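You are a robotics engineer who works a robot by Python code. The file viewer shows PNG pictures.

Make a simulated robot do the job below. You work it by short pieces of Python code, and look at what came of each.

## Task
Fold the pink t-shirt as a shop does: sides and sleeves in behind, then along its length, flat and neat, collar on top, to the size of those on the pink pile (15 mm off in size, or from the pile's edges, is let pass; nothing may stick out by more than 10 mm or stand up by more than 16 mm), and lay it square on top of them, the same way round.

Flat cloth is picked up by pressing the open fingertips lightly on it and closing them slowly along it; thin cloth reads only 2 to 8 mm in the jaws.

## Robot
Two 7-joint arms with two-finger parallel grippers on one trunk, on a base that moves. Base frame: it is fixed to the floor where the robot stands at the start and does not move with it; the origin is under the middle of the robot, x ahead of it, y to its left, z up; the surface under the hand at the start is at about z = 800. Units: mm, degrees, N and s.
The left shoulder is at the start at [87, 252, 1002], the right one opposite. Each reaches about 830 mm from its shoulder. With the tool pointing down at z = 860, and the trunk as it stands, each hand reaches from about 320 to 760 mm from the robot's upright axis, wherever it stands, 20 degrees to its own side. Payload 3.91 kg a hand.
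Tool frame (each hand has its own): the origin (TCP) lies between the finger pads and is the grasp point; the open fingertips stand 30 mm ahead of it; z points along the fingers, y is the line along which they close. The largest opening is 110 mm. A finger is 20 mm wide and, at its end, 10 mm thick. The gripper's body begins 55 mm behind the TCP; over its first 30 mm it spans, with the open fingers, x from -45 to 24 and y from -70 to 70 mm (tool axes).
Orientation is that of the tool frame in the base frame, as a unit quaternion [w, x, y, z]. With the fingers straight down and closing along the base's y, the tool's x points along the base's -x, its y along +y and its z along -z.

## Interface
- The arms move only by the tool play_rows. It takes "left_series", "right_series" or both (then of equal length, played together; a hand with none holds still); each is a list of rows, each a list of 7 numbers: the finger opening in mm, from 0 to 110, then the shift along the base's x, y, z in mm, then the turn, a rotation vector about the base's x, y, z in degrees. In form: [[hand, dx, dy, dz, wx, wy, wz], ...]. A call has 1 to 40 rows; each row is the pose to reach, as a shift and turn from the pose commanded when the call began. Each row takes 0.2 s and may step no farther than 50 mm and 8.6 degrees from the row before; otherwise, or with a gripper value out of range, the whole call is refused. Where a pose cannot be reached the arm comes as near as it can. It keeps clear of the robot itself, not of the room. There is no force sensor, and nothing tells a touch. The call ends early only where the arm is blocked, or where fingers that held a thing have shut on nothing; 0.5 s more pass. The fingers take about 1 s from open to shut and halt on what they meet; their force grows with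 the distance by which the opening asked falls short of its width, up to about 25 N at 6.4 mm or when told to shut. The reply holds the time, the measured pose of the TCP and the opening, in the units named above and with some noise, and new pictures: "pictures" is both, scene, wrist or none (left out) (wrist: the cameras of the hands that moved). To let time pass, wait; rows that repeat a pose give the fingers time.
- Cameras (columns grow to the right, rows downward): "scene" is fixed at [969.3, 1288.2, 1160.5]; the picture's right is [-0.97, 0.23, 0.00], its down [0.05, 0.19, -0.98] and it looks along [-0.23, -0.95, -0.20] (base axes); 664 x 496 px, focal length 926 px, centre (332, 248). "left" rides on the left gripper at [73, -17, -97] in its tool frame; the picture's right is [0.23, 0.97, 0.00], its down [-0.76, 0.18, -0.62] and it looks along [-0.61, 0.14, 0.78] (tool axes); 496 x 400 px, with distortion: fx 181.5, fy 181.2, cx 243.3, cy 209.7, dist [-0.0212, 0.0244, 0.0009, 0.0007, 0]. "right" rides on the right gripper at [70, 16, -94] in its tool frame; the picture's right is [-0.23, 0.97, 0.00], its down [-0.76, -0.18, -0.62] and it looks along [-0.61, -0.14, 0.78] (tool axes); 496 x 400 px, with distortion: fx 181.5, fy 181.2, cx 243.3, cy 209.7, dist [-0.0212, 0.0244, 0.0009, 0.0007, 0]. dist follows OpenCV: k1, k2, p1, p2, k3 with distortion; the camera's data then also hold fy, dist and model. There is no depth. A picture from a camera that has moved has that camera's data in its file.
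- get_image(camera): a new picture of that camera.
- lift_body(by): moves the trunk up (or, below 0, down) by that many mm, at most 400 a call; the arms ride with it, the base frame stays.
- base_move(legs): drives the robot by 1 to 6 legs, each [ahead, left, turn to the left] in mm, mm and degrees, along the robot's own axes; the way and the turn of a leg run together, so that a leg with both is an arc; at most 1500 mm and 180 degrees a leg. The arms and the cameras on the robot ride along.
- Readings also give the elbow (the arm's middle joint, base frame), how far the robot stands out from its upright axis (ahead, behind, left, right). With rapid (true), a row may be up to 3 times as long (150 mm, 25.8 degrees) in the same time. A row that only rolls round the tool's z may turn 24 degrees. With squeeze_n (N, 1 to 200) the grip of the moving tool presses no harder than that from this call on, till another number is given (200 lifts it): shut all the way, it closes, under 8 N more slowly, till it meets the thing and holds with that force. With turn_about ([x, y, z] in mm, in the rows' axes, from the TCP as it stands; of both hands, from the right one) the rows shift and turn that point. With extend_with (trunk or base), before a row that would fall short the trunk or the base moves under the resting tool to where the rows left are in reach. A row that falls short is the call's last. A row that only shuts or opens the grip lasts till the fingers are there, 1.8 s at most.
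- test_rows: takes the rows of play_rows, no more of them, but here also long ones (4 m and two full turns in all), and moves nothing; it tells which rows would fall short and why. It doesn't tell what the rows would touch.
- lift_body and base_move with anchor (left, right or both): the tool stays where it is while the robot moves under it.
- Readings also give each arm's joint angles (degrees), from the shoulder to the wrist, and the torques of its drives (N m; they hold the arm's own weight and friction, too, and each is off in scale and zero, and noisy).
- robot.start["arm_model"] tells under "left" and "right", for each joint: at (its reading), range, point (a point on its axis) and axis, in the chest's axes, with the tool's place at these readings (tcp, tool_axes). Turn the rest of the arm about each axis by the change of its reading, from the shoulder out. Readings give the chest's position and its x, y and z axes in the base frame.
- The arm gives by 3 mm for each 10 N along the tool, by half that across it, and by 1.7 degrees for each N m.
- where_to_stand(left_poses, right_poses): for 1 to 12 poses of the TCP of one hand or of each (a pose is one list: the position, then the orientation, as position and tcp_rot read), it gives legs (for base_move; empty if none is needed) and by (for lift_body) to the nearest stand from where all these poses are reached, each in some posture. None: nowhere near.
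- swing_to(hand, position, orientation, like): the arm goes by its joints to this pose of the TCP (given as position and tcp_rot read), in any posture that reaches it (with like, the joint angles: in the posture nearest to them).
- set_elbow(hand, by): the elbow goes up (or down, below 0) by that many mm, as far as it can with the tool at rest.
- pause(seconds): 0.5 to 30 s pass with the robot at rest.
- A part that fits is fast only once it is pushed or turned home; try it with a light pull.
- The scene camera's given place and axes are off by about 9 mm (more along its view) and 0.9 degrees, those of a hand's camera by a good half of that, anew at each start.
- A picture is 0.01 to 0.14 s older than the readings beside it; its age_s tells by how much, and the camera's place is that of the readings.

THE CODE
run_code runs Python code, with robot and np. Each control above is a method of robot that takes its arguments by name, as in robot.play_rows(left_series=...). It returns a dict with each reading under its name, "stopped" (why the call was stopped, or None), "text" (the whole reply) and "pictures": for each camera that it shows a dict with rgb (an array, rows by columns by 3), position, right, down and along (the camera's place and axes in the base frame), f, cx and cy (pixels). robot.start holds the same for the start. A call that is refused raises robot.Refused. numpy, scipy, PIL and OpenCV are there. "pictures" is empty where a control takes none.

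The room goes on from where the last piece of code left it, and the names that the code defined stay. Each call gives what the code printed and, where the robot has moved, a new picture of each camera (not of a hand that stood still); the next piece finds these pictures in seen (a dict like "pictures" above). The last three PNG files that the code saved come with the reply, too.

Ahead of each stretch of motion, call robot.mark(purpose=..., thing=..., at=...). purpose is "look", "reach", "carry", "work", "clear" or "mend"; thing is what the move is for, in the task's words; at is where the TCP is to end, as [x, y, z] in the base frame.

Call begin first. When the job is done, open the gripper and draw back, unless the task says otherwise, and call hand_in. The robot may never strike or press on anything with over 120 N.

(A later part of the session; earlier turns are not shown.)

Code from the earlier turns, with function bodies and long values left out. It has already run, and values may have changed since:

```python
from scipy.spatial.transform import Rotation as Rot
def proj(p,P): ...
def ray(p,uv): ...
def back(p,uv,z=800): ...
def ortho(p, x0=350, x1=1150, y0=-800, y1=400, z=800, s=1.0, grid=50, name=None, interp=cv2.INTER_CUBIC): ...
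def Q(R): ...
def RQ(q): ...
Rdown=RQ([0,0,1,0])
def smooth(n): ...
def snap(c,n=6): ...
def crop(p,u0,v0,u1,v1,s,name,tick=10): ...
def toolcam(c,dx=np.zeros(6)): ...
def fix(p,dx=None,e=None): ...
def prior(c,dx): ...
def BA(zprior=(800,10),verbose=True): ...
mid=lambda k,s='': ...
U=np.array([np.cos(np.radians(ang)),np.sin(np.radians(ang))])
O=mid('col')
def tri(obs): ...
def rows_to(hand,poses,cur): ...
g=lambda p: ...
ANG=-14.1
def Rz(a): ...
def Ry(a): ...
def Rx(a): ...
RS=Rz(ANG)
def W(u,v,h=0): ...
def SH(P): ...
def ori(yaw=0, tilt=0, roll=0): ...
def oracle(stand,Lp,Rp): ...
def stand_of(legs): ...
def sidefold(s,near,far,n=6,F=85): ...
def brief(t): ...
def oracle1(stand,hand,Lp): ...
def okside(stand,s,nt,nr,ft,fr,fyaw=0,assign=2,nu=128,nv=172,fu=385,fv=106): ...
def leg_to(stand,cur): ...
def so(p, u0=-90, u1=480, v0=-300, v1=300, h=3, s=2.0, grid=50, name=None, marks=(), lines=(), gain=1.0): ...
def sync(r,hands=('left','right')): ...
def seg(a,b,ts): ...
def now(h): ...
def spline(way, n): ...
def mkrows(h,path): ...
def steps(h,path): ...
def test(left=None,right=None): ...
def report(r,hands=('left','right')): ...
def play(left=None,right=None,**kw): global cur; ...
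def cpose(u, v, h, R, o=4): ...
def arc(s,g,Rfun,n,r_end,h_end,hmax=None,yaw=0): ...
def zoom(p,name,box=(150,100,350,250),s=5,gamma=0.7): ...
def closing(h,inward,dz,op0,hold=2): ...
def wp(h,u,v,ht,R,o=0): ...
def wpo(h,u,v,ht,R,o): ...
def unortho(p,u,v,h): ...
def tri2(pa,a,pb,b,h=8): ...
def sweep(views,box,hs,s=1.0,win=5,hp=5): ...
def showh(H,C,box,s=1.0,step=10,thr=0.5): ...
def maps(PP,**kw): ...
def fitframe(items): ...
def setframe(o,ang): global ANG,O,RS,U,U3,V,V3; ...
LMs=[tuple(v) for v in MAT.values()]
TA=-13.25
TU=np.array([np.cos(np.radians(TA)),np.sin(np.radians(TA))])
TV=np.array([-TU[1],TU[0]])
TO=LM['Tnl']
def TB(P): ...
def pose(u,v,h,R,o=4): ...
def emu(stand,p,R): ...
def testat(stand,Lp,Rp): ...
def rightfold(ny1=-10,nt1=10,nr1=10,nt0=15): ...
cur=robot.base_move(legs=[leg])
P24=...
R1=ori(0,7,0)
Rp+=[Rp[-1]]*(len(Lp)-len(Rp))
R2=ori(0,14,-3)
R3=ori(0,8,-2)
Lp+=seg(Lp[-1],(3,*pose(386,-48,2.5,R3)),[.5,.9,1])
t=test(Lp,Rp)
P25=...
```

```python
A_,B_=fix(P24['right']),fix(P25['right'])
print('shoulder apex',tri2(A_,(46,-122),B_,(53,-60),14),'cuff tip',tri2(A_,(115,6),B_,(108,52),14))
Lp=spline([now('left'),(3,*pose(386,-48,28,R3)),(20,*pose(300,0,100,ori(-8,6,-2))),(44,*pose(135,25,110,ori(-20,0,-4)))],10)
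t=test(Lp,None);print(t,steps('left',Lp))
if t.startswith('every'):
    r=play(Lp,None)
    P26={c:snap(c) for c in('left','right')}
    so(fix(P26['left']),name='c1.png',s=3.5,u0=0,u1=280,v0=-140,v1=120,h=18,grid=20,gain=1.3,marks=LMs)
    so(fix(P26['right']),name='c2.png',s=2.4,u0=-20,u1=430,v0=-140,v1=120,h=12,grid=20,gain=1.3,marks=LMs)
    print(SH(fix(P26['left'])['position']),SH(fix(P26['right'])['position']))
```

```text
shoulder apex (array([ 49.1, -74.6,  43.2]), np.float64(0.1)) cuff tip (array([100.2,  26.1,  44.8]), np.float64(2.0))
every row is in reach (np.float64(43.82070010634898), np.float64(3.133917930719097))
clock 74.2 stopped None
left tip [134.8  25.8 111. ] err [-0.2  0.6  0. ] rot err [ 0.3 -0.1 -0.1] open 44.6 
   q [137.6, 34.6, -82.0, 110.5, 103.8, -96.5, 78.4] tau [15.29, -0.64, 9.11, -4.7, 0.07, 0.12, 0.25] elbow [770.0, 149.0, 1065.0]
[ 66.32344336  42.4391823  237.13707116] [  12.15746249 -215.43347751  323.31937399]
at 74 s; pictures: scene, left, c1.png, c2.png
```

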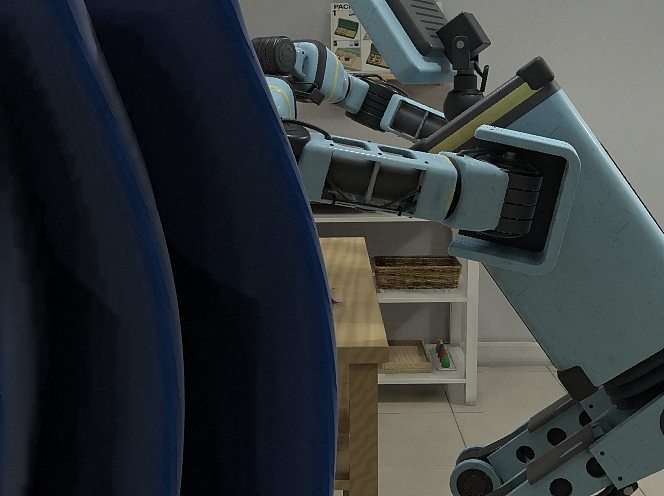

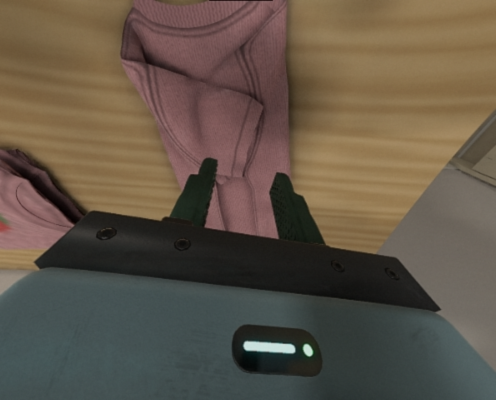

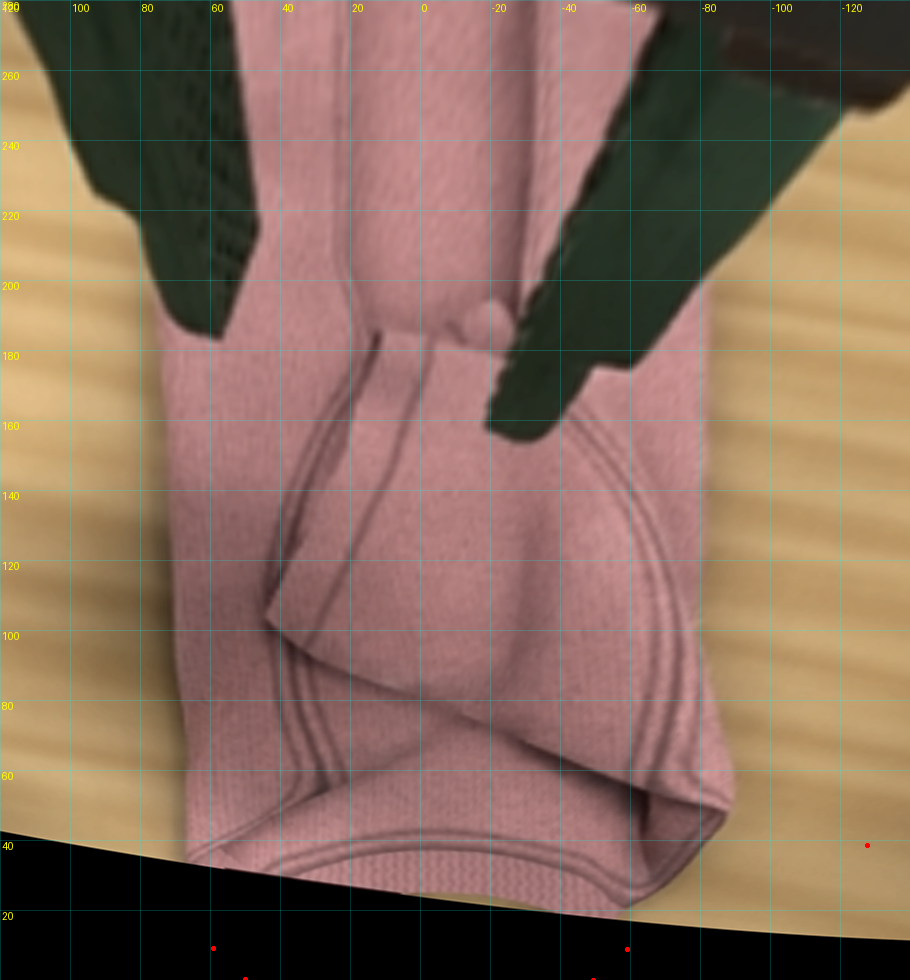

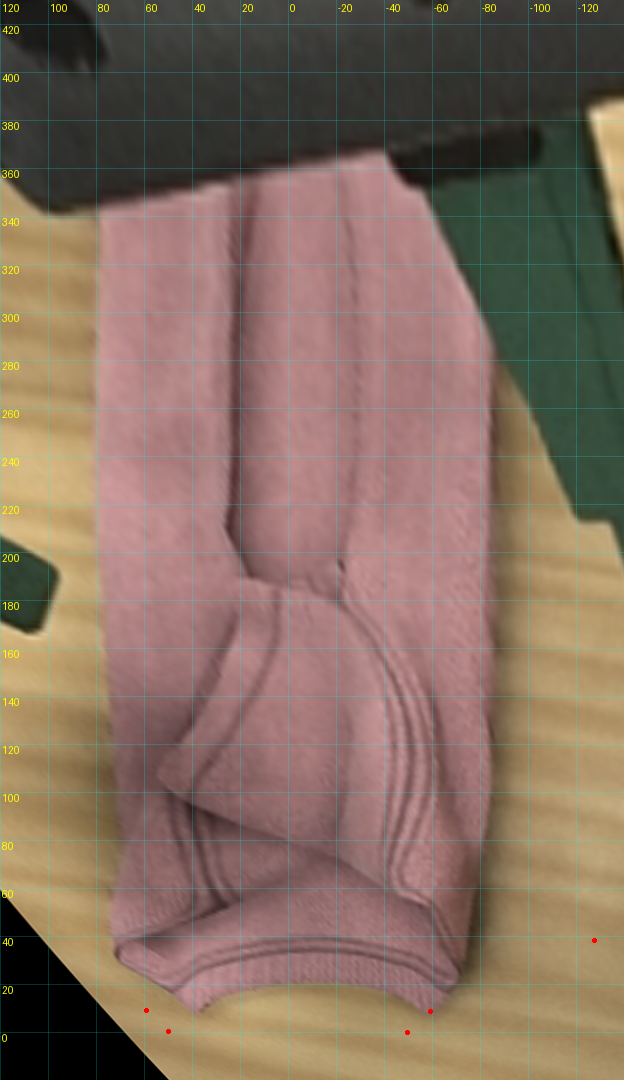

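```python
box=(10,220,-110,100)
H,C=sweep([fix(P26['right']),fix(P26['left'])],box,np.arange(0,55,1.),win=4);showh(H,C,box,thr=.6)
```

```text
95   85   75   65   55   45   35   25   15    5   -5  -15  -25  -35  -45  -55  -65  -75  -85  -95 -105
 215    .    .    .    .    .    .    .   16   16    4    5   17   16   17   19    .    .    .    5   12   10
 205    8    .    .    .    .   17    .   16   17   17   26   18   17   16    .   33    .    .    .    .   13
 195   28    .    .    .   10    .    .   14   15    .   28    .   53    .    .    .    .    .    .    .    9
 185    3    .    .    .    .    .   17    .   54    2    .    .   44    .    .    .    .    .   14   12   16
 175    7    .   13    .    .    .    .    .    .   21   21    .    .    .    .    .    .    .   14   11    6
 165   11    7    .    .    .   54   16   16   17   16    .    .    .    .    .    .    .   13   12   11   11
 155   44   51    .   45   46   13   14   18   17   15   15    .    .    .    .    .    .   15   13   12    6
 145    9   49    .    .    .   14   14   16   16   15   16    .    .    .   27   40   45   19   13   11   10
 135   11   41    .    .    .   17   16   16   17   15    .    .    .   51   30    .   26   39   14   12    7
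 125   10   31   15   15    .   20   19   19   18   16    .    .   23   25   32    .    .    .   13   12   11
 115   34   30    .   14    .    0    0   21   19   15   15   26   24   26   34   35    .   35   11   11    2
 105   27   54   13   13    .   25   24   22    .    .    .   26   24   26    .   36    .    .    .    9    8
  95   12   51   13    .    .   25   26   22   20   16   18   22   22   25    .   38   37   32   13   13   16
  85   17   36   12    .    .   20   25   23   24   28   28   20   20    .    .   39   39    .    .   16   16
  75    7   16   15    .    .   19   16   15   25   33   30   17   20   22   37    0   40    .    .    .   22
  65    6   16    1    .    .   19   17   16   10   10   48    .   22   24   30    .   42   34    .   26   23
  55   18   22    .    .    .   16    .   11    9    7    7    9   24   27   30   33   43   38    .    .   14
  45   17   27   38   48   54    .   10   10    2    0    0    0    6   19   34   26    .    0    .    .    .
  35    .    .    .    .    .    8    .   30   40   50    0    .    .    .    .   13    .    .   15   14    6
  25    .    .    .    .    .    .    .    .    .    .    .    .   33   36    .    .    .    .    .    .    0
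  15    .    .    .    .    .    .    .    .    .    .    .    .    .    .    .    .    .    .    .    .    0
at 74 s; pictures: none, as the robot has not moved
```

```python
robot.mark(purpose='work',thing='right shoulder fold of the pink t-shirt',at=list(map(float,pose(88,-72,6,ori(-90,0,0))[0])))
R4=ori(-90,0,0)
Lp=spline([now('left'),(46,*pose(98,-50,82,ori(-72,0,0))),(46,*pose(88,-72,55,R4))],11)
Lp+=seg(Lp[-1],(46,*pose(88,-73,4,R4)),[.25,.5,.72,.88,.97,1,1])
t=test(Lp,None);print(t,steps('left',Lp))
if t.startswith('every'):
    r=play(Lp,None)
    P27={c:snap(c) for c in('left','right')}
    so(fix(P27['left']),name='c1.png',s=3.5,u0=-20,u1=280,v0=-140,v1=120,h=12,grid=20,gain=1.3,marks=LMs)
    so(fix(P27['right']),name='c2.png',s=2.4,u0=-20,u1=430,v0=-140,v1=120,h=12,grid=20,gain=1.3,marks=LMs)
```

```text
every row is in reach (np.float64(13.77344833469787), np.float64(7.957613884154967))
clock 77.9 stopped None
left tip [ 87.7 -72.5   8.3] err [-0.3  0.5  4.3] rot err [ 0.1 -0.2  0.4] open 44.6 
   q [126.9, 15.3, -88.0, 102.7, 91.6, -92.1, 18.6] tau [14.42, -0.69, 6.46, -2.79, -0.05, 0.33, 0.35] elbow [763.0, 35.0, 1012.1]
at 78 s; pictures: scene, left, c1.png, c2.png
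```

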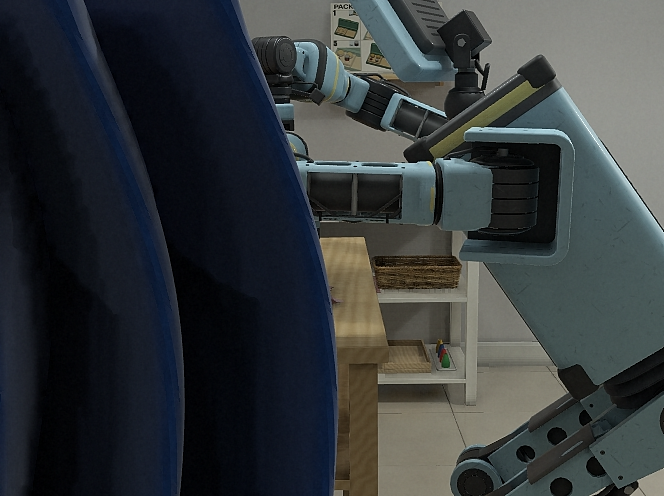

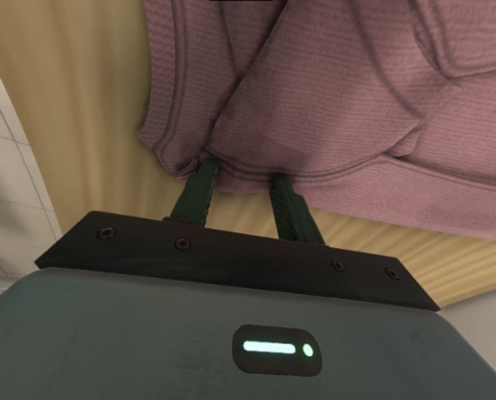

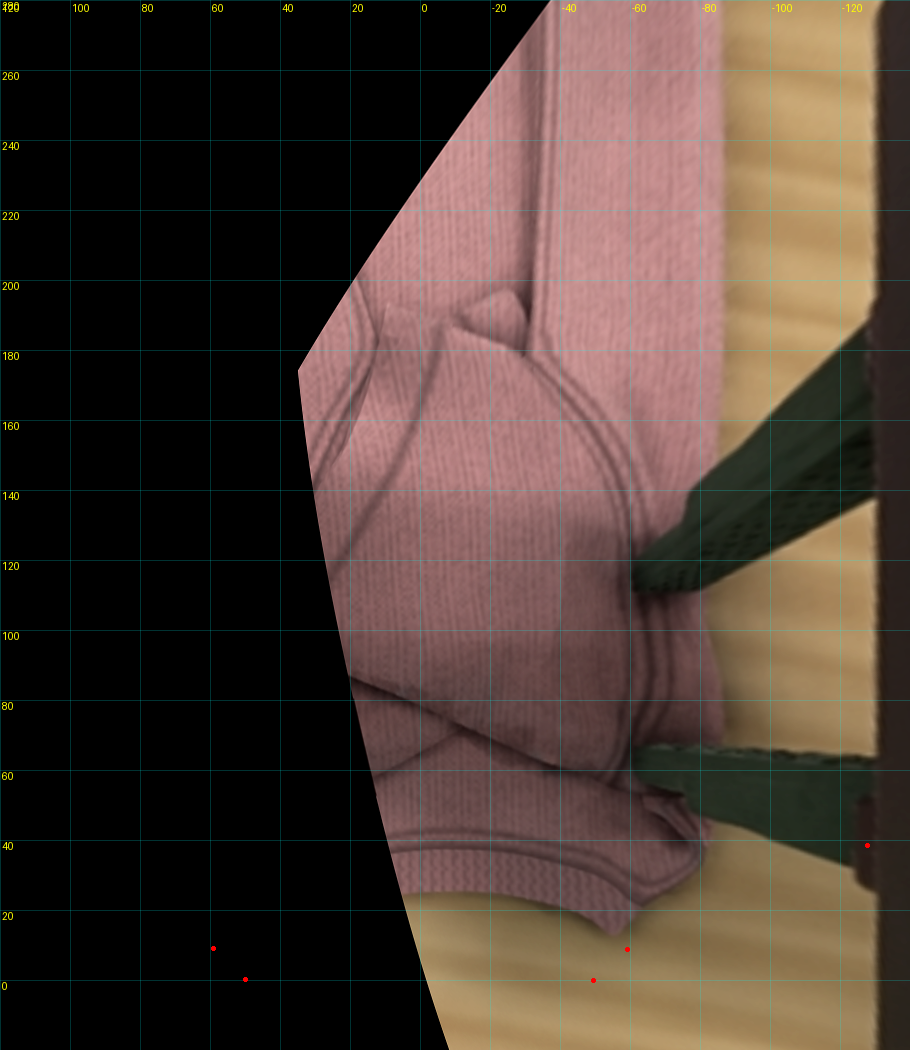

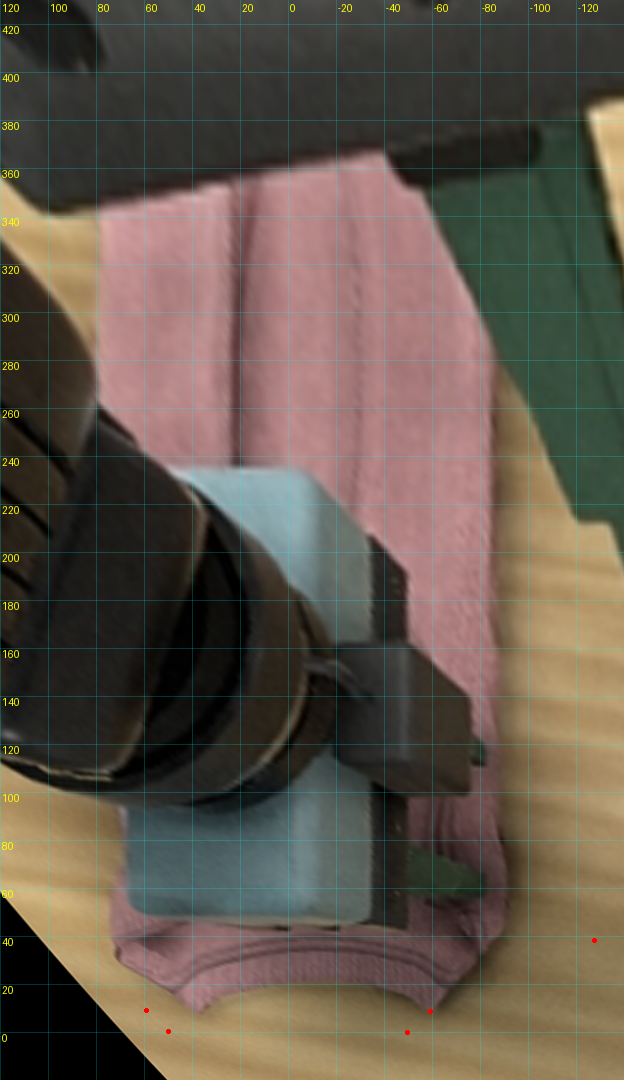

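```python
def emuw(st3,p,R):
    x,y,h=cur['robot x, y, heading'];Rc=Rz(h-st3[2])
    return Rc.apply(np.asarray(p)-[st3[0],st3[1],0])+[x,y,0],Rc*R
def tstand(u,v,yaw): return (*(TO+u*TU+v*TV),TA+yaw)
def homes():
    x,y,h=cur['robot x, y, heading']
    return [[(40,Rz(h).apply([500,s*230,1010.])+[x,y,0],Rz(h)*Rdown)] for s in(1,-1)]
def testw(st3,Lp,Rp,full=False):
    a,b=homes()
    A=a+[(o,*emuw(st3,p,R)) for o,p,R in Lp];B=b+[(o,*emuw(st3,p,R)) for o,p,R in Rp]
    t=test(A,B).replace('\n',' | ');return t if full else brief(t)
def edgegrip(mid,psi,theta,half,sig,o=0):
    # mid: middle between the two fingertip ends; pack frame Rz(psi)Ry(theta); sig: inward skew of (left,right)
    Rp_=Rz(psi)*Ry(theta);out=[]
    for s,sg in((1,sig[0]),(-1,sig[1])):
        z=np.array([np.cos(np.radians(sg)),-s*np.sin(np.radians(sg)),0]);y=np.array([0,0,s*1.]);x=np.cross(y,z)
        R=Rp_*Rot.from_matrix(np.stack([x,y,z],1))
        out.append((o,np.asarray(mid)+Rp_.apply([0,s*half,0])-R.apply([0,0,30]),R))
    return out
PO=np.array([757,-482.]);PA=-92.;PU=np.array([np.cos(np.radians(PA)),np.sin(np.radians(PA))]);PV=np.array([-PU[1],PU[0]])
def PW(u,v,z): return np.array([*(PO+u*PU+v*PV),z])
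def lay_i(th1,sig,st3):
    G=[edgegrip(Rz(st3[2]).apply([520,0,1060])+[st3[0],st3[1],0],st3[2]+30,90,56,sig),
       edgegrip(PW(150,0,1010),88,min(th1,115),56,sig),edgegrip(PW(140,0,950),88,min(th1,120),56,sig),edgegrip(PW(90,0,900),88,th1,56,sig),edgegrip(PW(52,0,850),88,th1,56,sig),edgegrip(PW(10,0,880),88,th1,56,sig)]
    return [g[0] for g in G],[g[1] for g in G]
for stand in[(-285,-560,0),(-285,-620,0),(-285,-680,10),(-285,-740,20),(-285,-800,25),(-285,-680,20)]:
    s3=tstand(*stand)
    print(stand,[testw(s3,*lay_i(th,sig,s3))[:150] for th,sig in((110,(40,0)),(130,(40,-10)))])
```

```text
(-285, -560, 0) ['left: row 3 (row 3:  would meet the other arm; short by 29.0 || right: row 3, 7 (row 3:  would meet the other arm; short by 11.0', "left: row 3 (row 3:  would meet the other arm; short by 3.0 || right: row 7 (row 7:  would meet the robot's body; short by 52.0"]
(-285, -620, 0) ["left: row 3, 4 (row 3:  would meet the other arm; short by 10.0 || right: row 3, 6, 7 (row 3:  would meet the robot's body; short by 34.0", "left: row 3 (row 3:  would meet the other arm; short by 8.0 || right: row 5, 6, 7 (row 5:  would meet the robot's body; short by 47.0"]
(-285, -680, 10) ["right: row 6, 7 (row 6:  would meet the robot's body; short by 31.0", "right: row 5, 6, 7 (row 5:  would meet the robot's body; short by 8.0"]
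(-285, -740, 20) ["right: row 7 (row 7:  would meet the robot's body; short by 34.0", "right: row 6, 7 (row 6:  would meet the robot's body; short by 31.0"]
(-285, -800, 25) ["right: row 6, 7 (row 6:  would meet the robot's body; short by 21.0", "right: row 5, 6, 7 (row 5:  would meet the robot's body; short by 9.0"]
(-285, -680, 20) ['OK', 'OK']
at 78 s; pictures: scene
```

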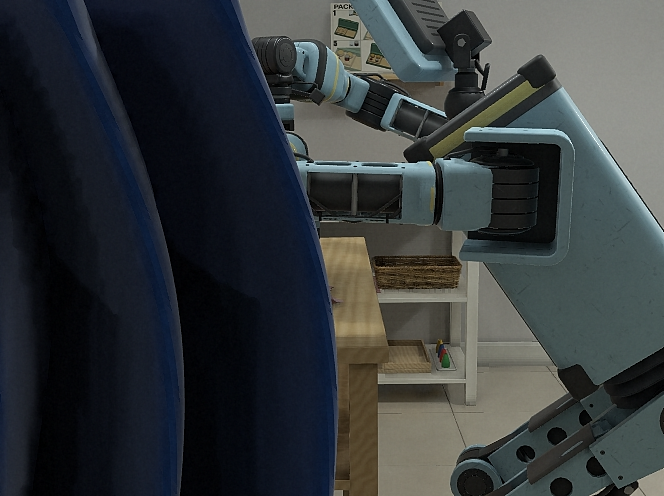

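```python
print(TB(W(9,37)),TB(W(11,-58)))
robot.mark(purpose='work',thing='pink t-shirt, drawn nearer for the length fold',at=list(map(float,pose(38,-73,6,R4)[0])))
a=(46,*pose(88,-73,5.5,R4))
Lp=[a]+seg(a,(46,*pose(38,-73,5.5,R4)),smooth(8))
Lp+=spline([Lp[-1],(46,*pose(38,-73,45,R4)),(42,*pose(70,10,130,ori(-88,0,0))),(42,*pose(120,110,185,ori(-85,0,0)))],11)
t=test(Lp,None);print(t,steps('left',Lp))
if t.startswith('every'):
    r=play(Lp,None)
    P28={c:snap(c) for c in('left','right')}
    setframe(O-50*U,ANG)
    maps(P28,s=2.3,u0=-30,u1=430,v0=-140,v1=130,h=12,gain=1.3)
```

```text
[  58.15058984 -260.32804215] [  72.63228632 -354.23906635]
every row is in reach (np.float64(36.43801600398), np.float64(0.7477643785674504))
clock 82.5 stopped None
left tip [119.7 110.6 185.6] err [-0.3  0.7  0.6] rot err [-0.2 -0.1 -0.1] open 41.6 
   q [147.2, 44.6, -78.9, 114.8, 115.8, -106.2, 11.3] tau [14.01, -2.33, 7.43, -5.94, -0.13, 0.08, 0.39] elbow [750.1, 213.0, 1102.1]
at 82 s; pictures: scene, left, c1.png, c2.png
```

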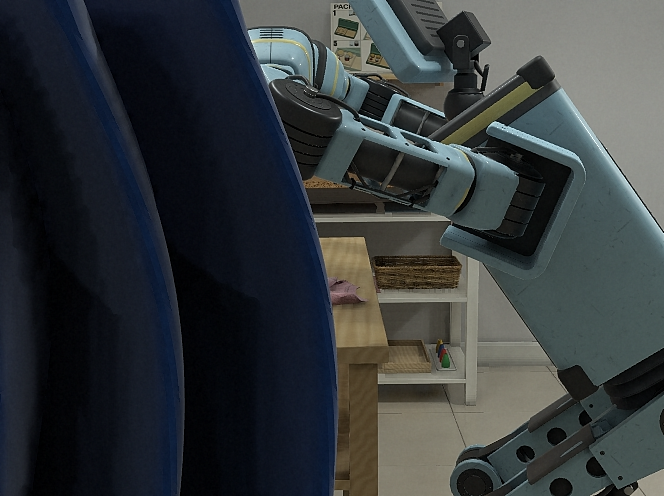

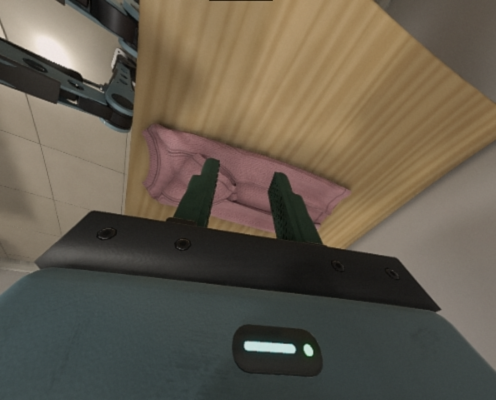

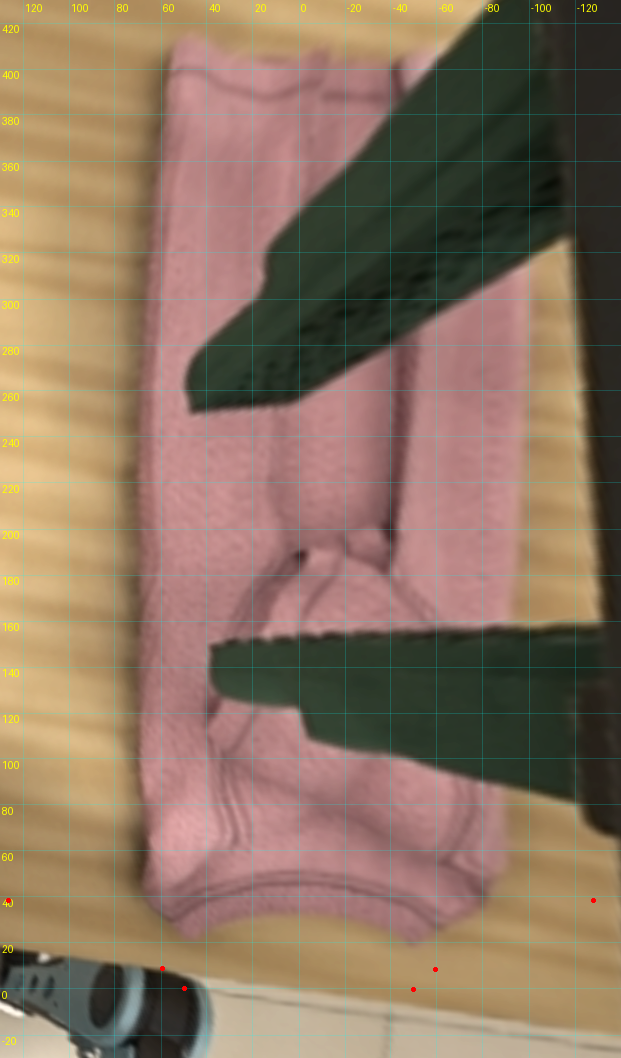

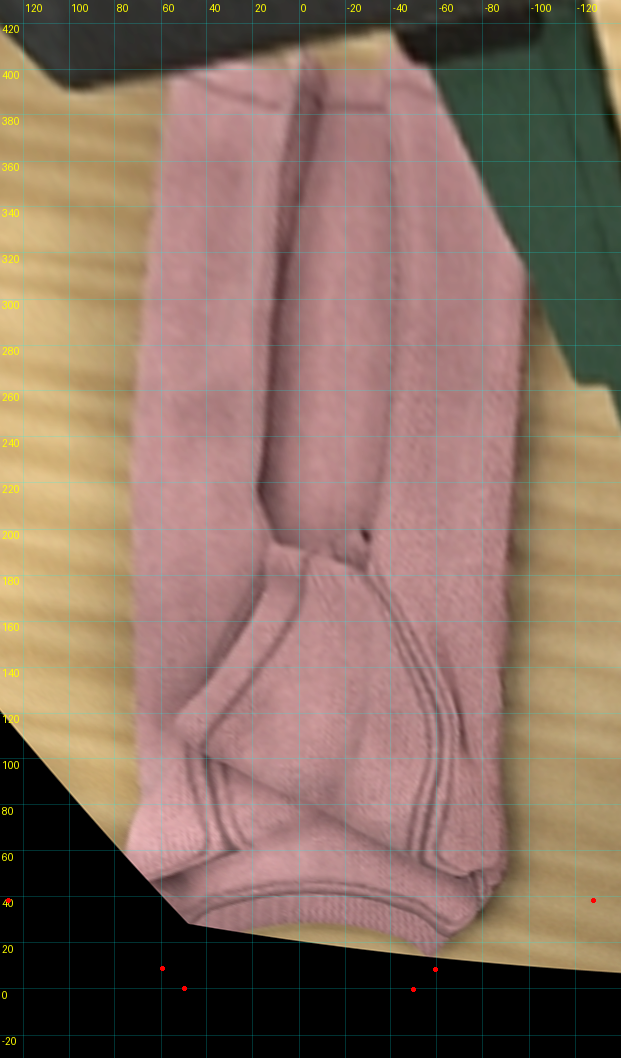

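```python
Sx=snap('scene',8);crop(Sx,320,255,400,330,12,'c3.png')
box=(0,420,-120,100)
H,C=sweep([fix(P28['right']),fix(P28['left'])],box,np.arange(0,55,1.),win=4);showh(H,C,(0,420,-120,100),thr=.6,step=12)
print(SH(fix(P28['left'])['position']),SH(fix(P28['right'])['position']))
A_,B_=fix(P28['left']),fix(P28['right'])
print('collar tip R',tri2(A_,(18,-49),B_,(14,-58),12),'neck R',tri2(A_,(27,-61),B_,(23,-66),12),'neck mid',tri2(A_,(45,0),B_,(42,-8),12))
zoom(P28['left'],'c1.png',(135,110,255,230),8,.8);zoom(P28['right'],'c2.png',(320,0,496,160),6,.8)
```

```text
94   82   70   58   46   34   22   10   -2  -14  -26  -38  -50  -62  -74  -86  -98 -110
 414    .    .   36    .    .    .    4    .    .    .   41   15    .    .   17    .    .    .
 402    .    .    .   41    .    .    .    .    .    .    .    .    .    .    .    .    .    8
 390   10    .    .   45   13    .   23    .   31    .    .    .    .    .    .    4    .   19
 378   23   20    .    .   16   12    .    .    .    .    .    .    .    .    .    .    .    .
 366    3   30    .   14   40   13   50   16    .    .    .    .    .    .    .    .    .   19
 354    6    .   14   14   19   52   23   18   35   38   37    .    .    .    .    .    .    .
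 342   22   15    .    .    .    .   18   21    .   28    .    .    .    .    .    .    .    .
 330   34   10   14   17   25    .   12    .   18    .    .    .    .    .    .    .    .    .
 318   31   37   13   18    .    .    9    9    .   40    .    .    .    .    .    .    .   34
 306   46    2   14   17   16    3   32    8    .   54    .    7    .    .    .    .   31   30
 294    9    .   14   18    .   52    .   34    .   43   52   22    .    .   54    .   28   28
 282   30    .   15   17    .    .    .    .    .   41    .    .   15    .   54   54   30   30
 270    6   15   17   18    .    .    .   11    .    .    .   48   17   44    .   17   31   32
 258    0    .   16    .    .   16    .    .    .   25   49   16   18   54   44    .   33   33
 246   11   16   17    .    .    .    .   47    .   49   48   17   18   44    .   16   34   34
 234   19   15    .   19    .    .    .   16    .   50   48   17   18   45    .   15   35   35
 222    8   16   16   20    .    .   16   16   18   50   48   17   18   45    .   15   36   36
 210   27    .    .   13   38   19   17   16   16   50   48   18   19   46   23   15   16   38
 198    6    .   16   11    .    .   17    .    .   49   47   20   21   46    .   16   39   39
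 186   23   15    .   21    .    .   17    .    .    .   20   20   20    .    .   16   16   41
 174    6    .   15   12    .   12   14   16    .    .   21   21   22    .    .   15   41   41
 162    0    .    .    .   54    .   33   17    3    .    .    .    .    .    .    .   42   43
 150   12    .   15    .   45   13    .    .    .    .    .    .    .    .    .    .    .   43
 138    5    .   15   16    .    .    .    .    .    .    .    .    .    .    .    .   29    .
 126   14    .    0    .   23    6    .    .    .    .    .    .    .    .    .    5   38   48
 114    0    .   15    .   23   22    .    .    3    .    .    .    .    .    .    .   38    .
 102    9   13    .    .   22   20   21    2    .    .    .    .    .    .    .    .   39    .
  90    9    .   13   51   22    .   21   25   30    .    .    .    .    .    .    .   39   40
  78   14   18    .   46   19    .   16   15    .   25   25    .   25   25    .    .    0   48
  66    .    .    .   24   16   35   41    .   10   28   21   24   25    .   23   13   48   49
  54    .    5    .   18   16   31    7    2    0    0    9   21   20   22   18   14   14   49
  42    .    .    .    .    .    .    4    1    0    .    .   25   15   14    .    7   12   21
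  30    .    .    .    .    .    .   29   28   31   40   52    .    .    .    .    .    .    0
  18    .    .    .    .    .    .    .    .    8   16   10    .   24   31   31   48    .    .
   6    .    .    .    .    .    .    .    .    .    .    .    .    .    .    .    .    .    .
[148.56028956 176.64004998 312.30852162] [  61.97743549 -215.65787222  323.31792866]
collar tip R (array([ 13.8, -54.6,   4.6]), np.float64(1.5)) neck R (array([ 23.8, -64.4,   7.7]), np.float64(1.9)) neck mid (array([42.1, -3.8,  5.4]), np.float64(0.8))
at 82 s; pictures: c3.png, c1.png, c2.png
```

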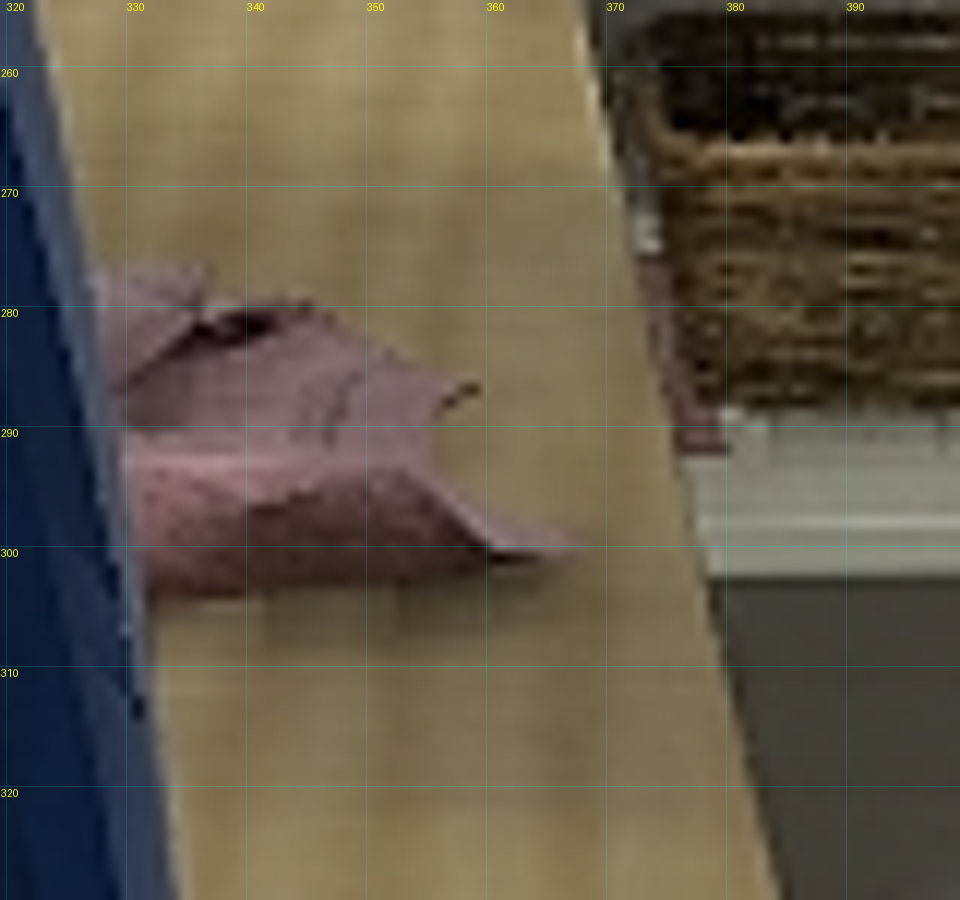

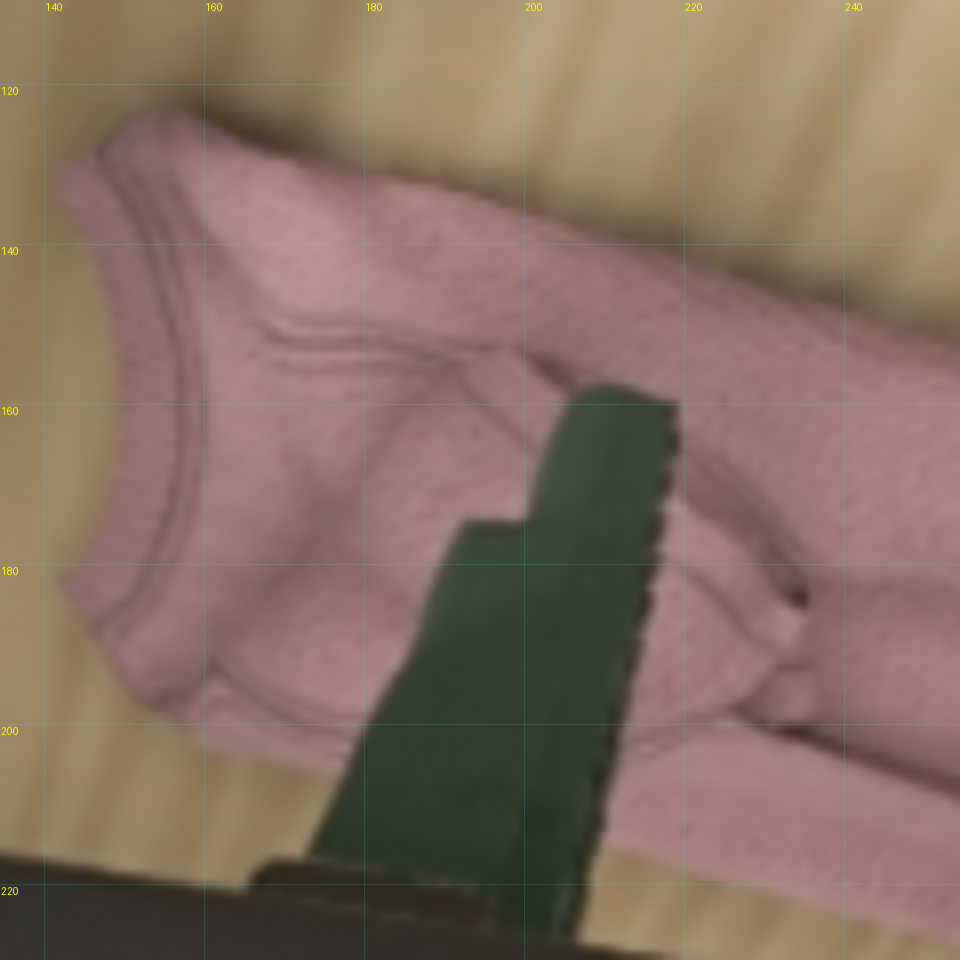

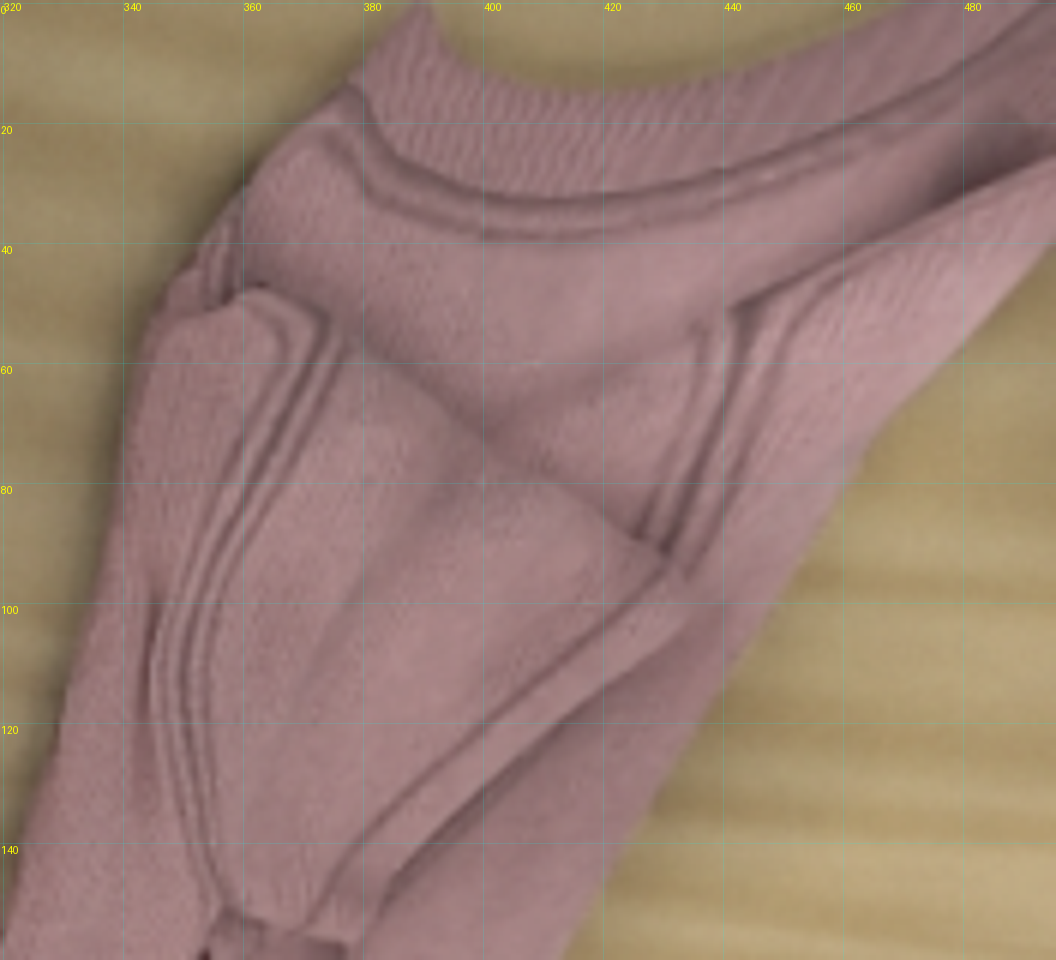

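```python
setframe(W(15,-8)[:2],ANG-2.4)
LMs=[(0,0),(392,0),(392,81),(392,-81),(200,81),(200,-81)]
print(ANG,TB(W(0,0)))
def ori2(s,skew,pitch): return RS*Ry(-pitch)*Rx(-s*skew)*Rz(-90*s)*Rdown
def hemfold(skew,p1,vv=52,uend=66):
    out=[]
    for s in(1,-1):
        out.append([(40,*pose(u,s*vv,h,ori2(s,skew,p))) for u,h,p in((340,120,0),(364,8,0),(344,8,0),(270,80,p1*.3),(205,135,p1*.6),(130,90,p1*.9),(uend,28,p1),(uend-40,22,0),(uend-40,80,0))])
    return out
def sstand(u,v,yaw): return (*W(u,v)[:2],ANG+yaw)
for su in(-305,-320,-335):
    print(su,TB(W(su,0)).round())
    for sk,p1 in((10,0),(14,0),(14,20),(14,35),(22,35)):
        print('  ',sk,p1,testw(sstand(su,0,0),*hemfold(sk,p1))[:230])
```

```text
-8.089715018974209 [  20.4537009  -310.72590485]
-305 [-283. -338.]
   10 0 OK
   14 0 OK
   14 20 OK
   14 35 left: row 8, 9 (row 8: joint 4 at its end (1 is at the shoulder); short by 56.0 || right: row 8, 9 (row 8: joint 4 at its end (1 is at the shoulder); short by 52.0
   22 35 left: row 8, 9 (row 8: joint 4 at its end (1 is at the shoulder); short by 69.0 || right: row 8, 9 (row 8: joint 4 at its end (1 is at the shoulder); short by 67.0
-320 [-298. -340.]
   10 0 OK
   14 0 OK
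   14 20 OK
   14 35 left: row 8, 9 (row 8: joint 4 at its end (1 is at the shoulder); short by 40.0 || right: row 8, 9 (row 8: joint 4 at its end (1 is at the shoulder); short by 35.0
   22 35 left: row 8, 9 (row 8: joint 4 at its end (1 is at the shoulder); short by 54.0 || right: row 8, 9 (row 8: joint 4 at its end (1 is at the shoulder); short by 51.0
-335 [-313. -341.]
   10 0 OK
   14 0 OK
   14 20 OK
   14 35 left: row 8, 9 (row 8: joint 4 at its end (1 is at the shoulder); short by 24.0 || right: row 8 (row 8: joint 4 at its end (1 is at the shoulder); short by 19.0
   22 35 left: row 8, 9 (row 8: joint 4 at its end (1 is at the shoulder); short by 39.0 || right: row 8, 9 (row 8: joint 4 at its end (1 is at the shoulder); short by 35.0
at 82 s; pictures: scene
```

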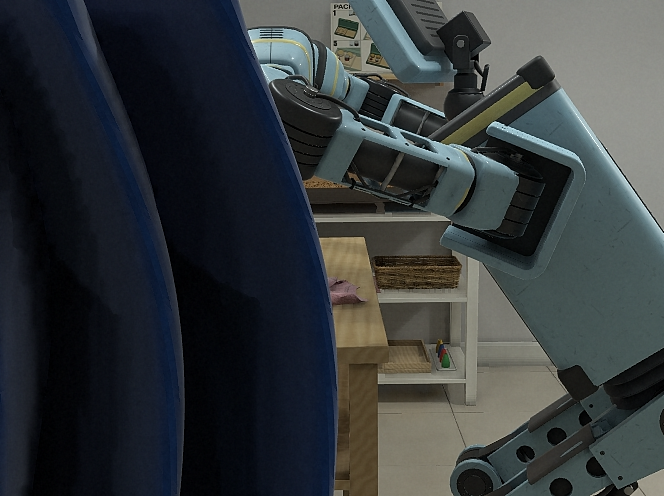

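```python
robot.mark(purpose='reach',thing='hem of the pink t-shirt',at=list(map(float,pose(364,52,8,ori2(1,11,0))[0])))
leg=leg_to((-327,0,0),cur);print(leg)
cur=robot.base_move(legs=[leg]);print(cur['stopped'],SH([*cur['robot x, y, heading'][:2],0]),cur['robot x, y, heading'][2]-ANG);sync(cur);report(cur)
P29={c:snap(c) for c in('left','right')}
maps(P29,s=2.3,u0=-30,u1=430,v0=-130,v1=130,h=12,gain=1.3)
```

```text
[-1.331174204871969, -84.43350454151694, 18.41028498102579]
None [-328.09971795   -2.50402199 -796.        ] -0.21028498102579185
left tip [ 96.9 187.8 185.5] err [0. 0. 0.] rot err [0. 0. 0.] open 41.6 
   q [147.2, 44.5, -78.9, 114.8, 115.7, -106.1, 11.3] tau [13.71, -1.99, 7.65, -6.0, 0.0, 0.02, 0.35] elbow [613.0, 278.0, 1102.1]
right tip [ 189.5 -125.2  190.2] err [0. 0. 0.] rot err [0. 0. 0.] open 38.9 
   q [145.4, 27.9, -82.1, 90.7, 108.6, -106.5, 34.0] tau [17.11, 0.8, 7.84, -1.44, -0.06, -0.22, 0.03] elbow [545.2, -567.0, 1110.0]
at 84 s; pictures: scene, right, left, c1.png, c2.png
```

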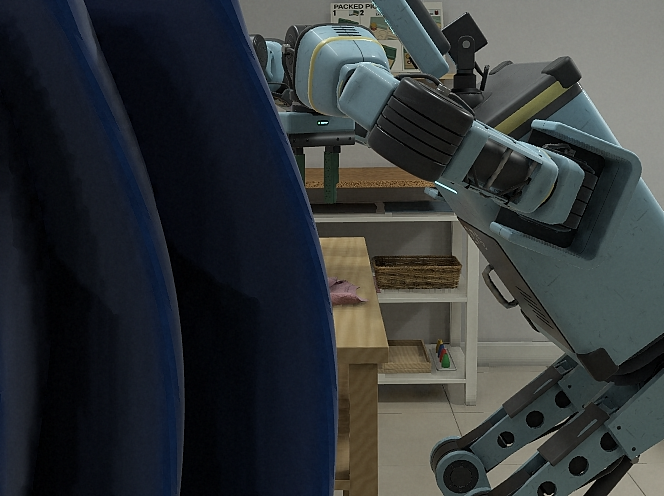

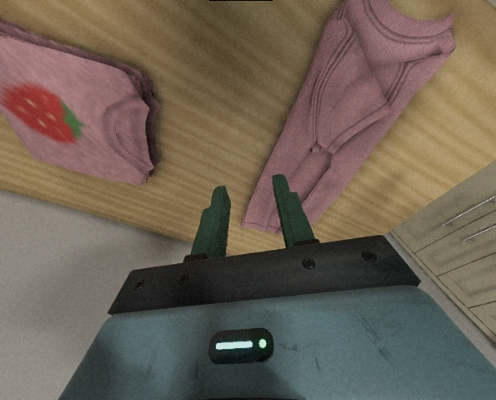

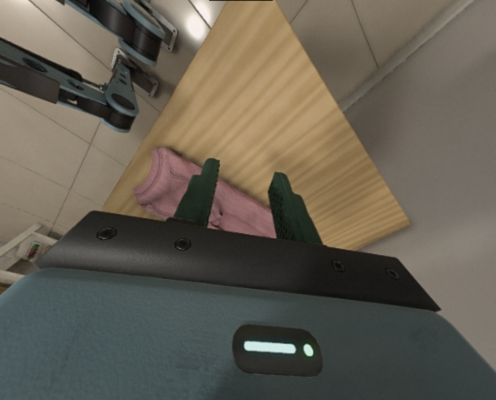

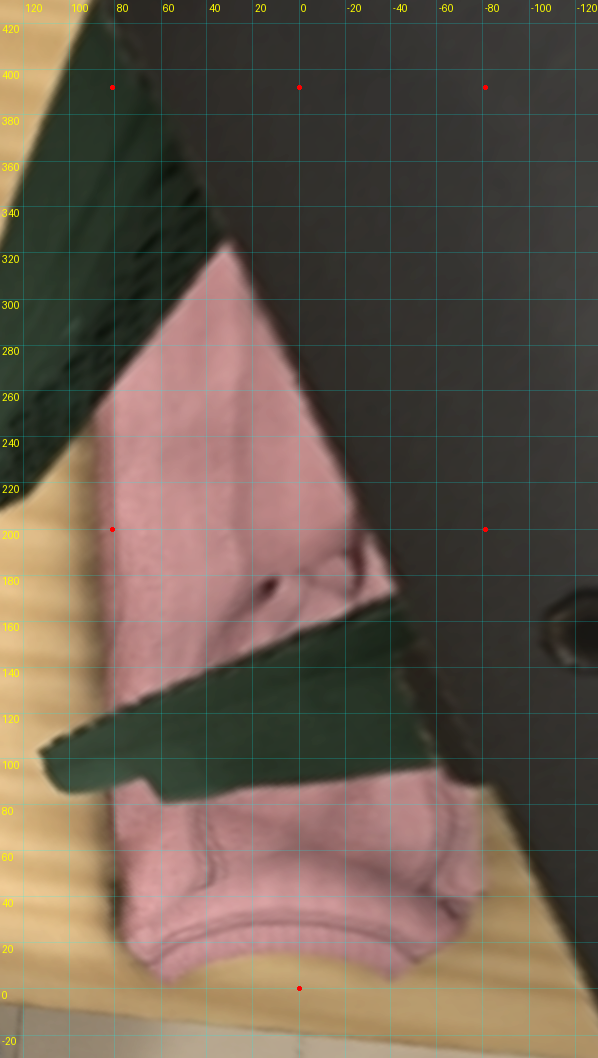

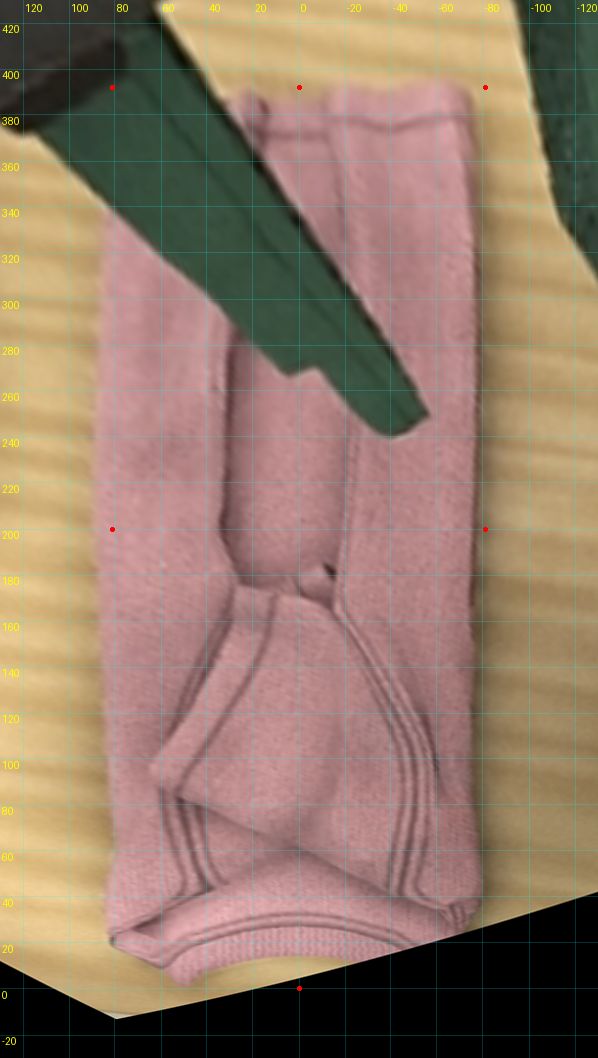

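```python
OP=42;SK=13
def hp(s,u,v,h,pitch=0,o=0,skew=None): return (o,*pose(u,v,h,ori2(s,SK if skew is None else skew,pitch),o))
Lp=spline([now('left'),hp(1,300,80,110,o=OP),hp(1,360,55,42,o=OP)],13)
Rp=spline([now('right'),hp(-1,310,-75,110,o=OP),hp(-1,360,-47,42,o=OP)],13)
t=test(Lp,Rp);print(t,steps('left',Lp),steps('right',Rp))
if t.startswith('every'):
    r=play(Lp,Rp)
    P30={c:snap(c) for c in('left','right')}
    maps(P30,s=4,u0=240,u1=440,v0=-120,v1=130,h=12,gain=1.4)
```

```text
every row is in reach (np.float64(31.396831865120777), np.float64(3.8358327642605543)) (np.float64(29.479135463703503), np.float64(7.089540850466617))
clock 87.2 stopped None
left tip [359.5  55.   43.8] err [-0.6  0.1 -0.5] rot err [-0.  -0.1  0. ] open 41.6 
   q [127.7, 6.0, -82.1, 41.5, 95.9, -89.3, -54.1] tau [22.74, -0.05, 6.22, -1.88, 0.08, 0.3, 0.38] elbow [679.0, 59.9, 1019.0]
right tip [359.8 -47.4  43.8] err [-0.2 -0.2 -0.4] rot err [-0.2  0.1 -0.2] open 41.9 
   q [128.4, 4.6, -83.8, 40.1, 97.2, -88.7, -53.8] tau [22.27, 0.97, 5.5, 1.08, -0.01, -0.05, 0.07] elbow [608.1, -441.9, 1022.1]
at 87 s; pictures: scene, right, left, c1.png, c2.png
```

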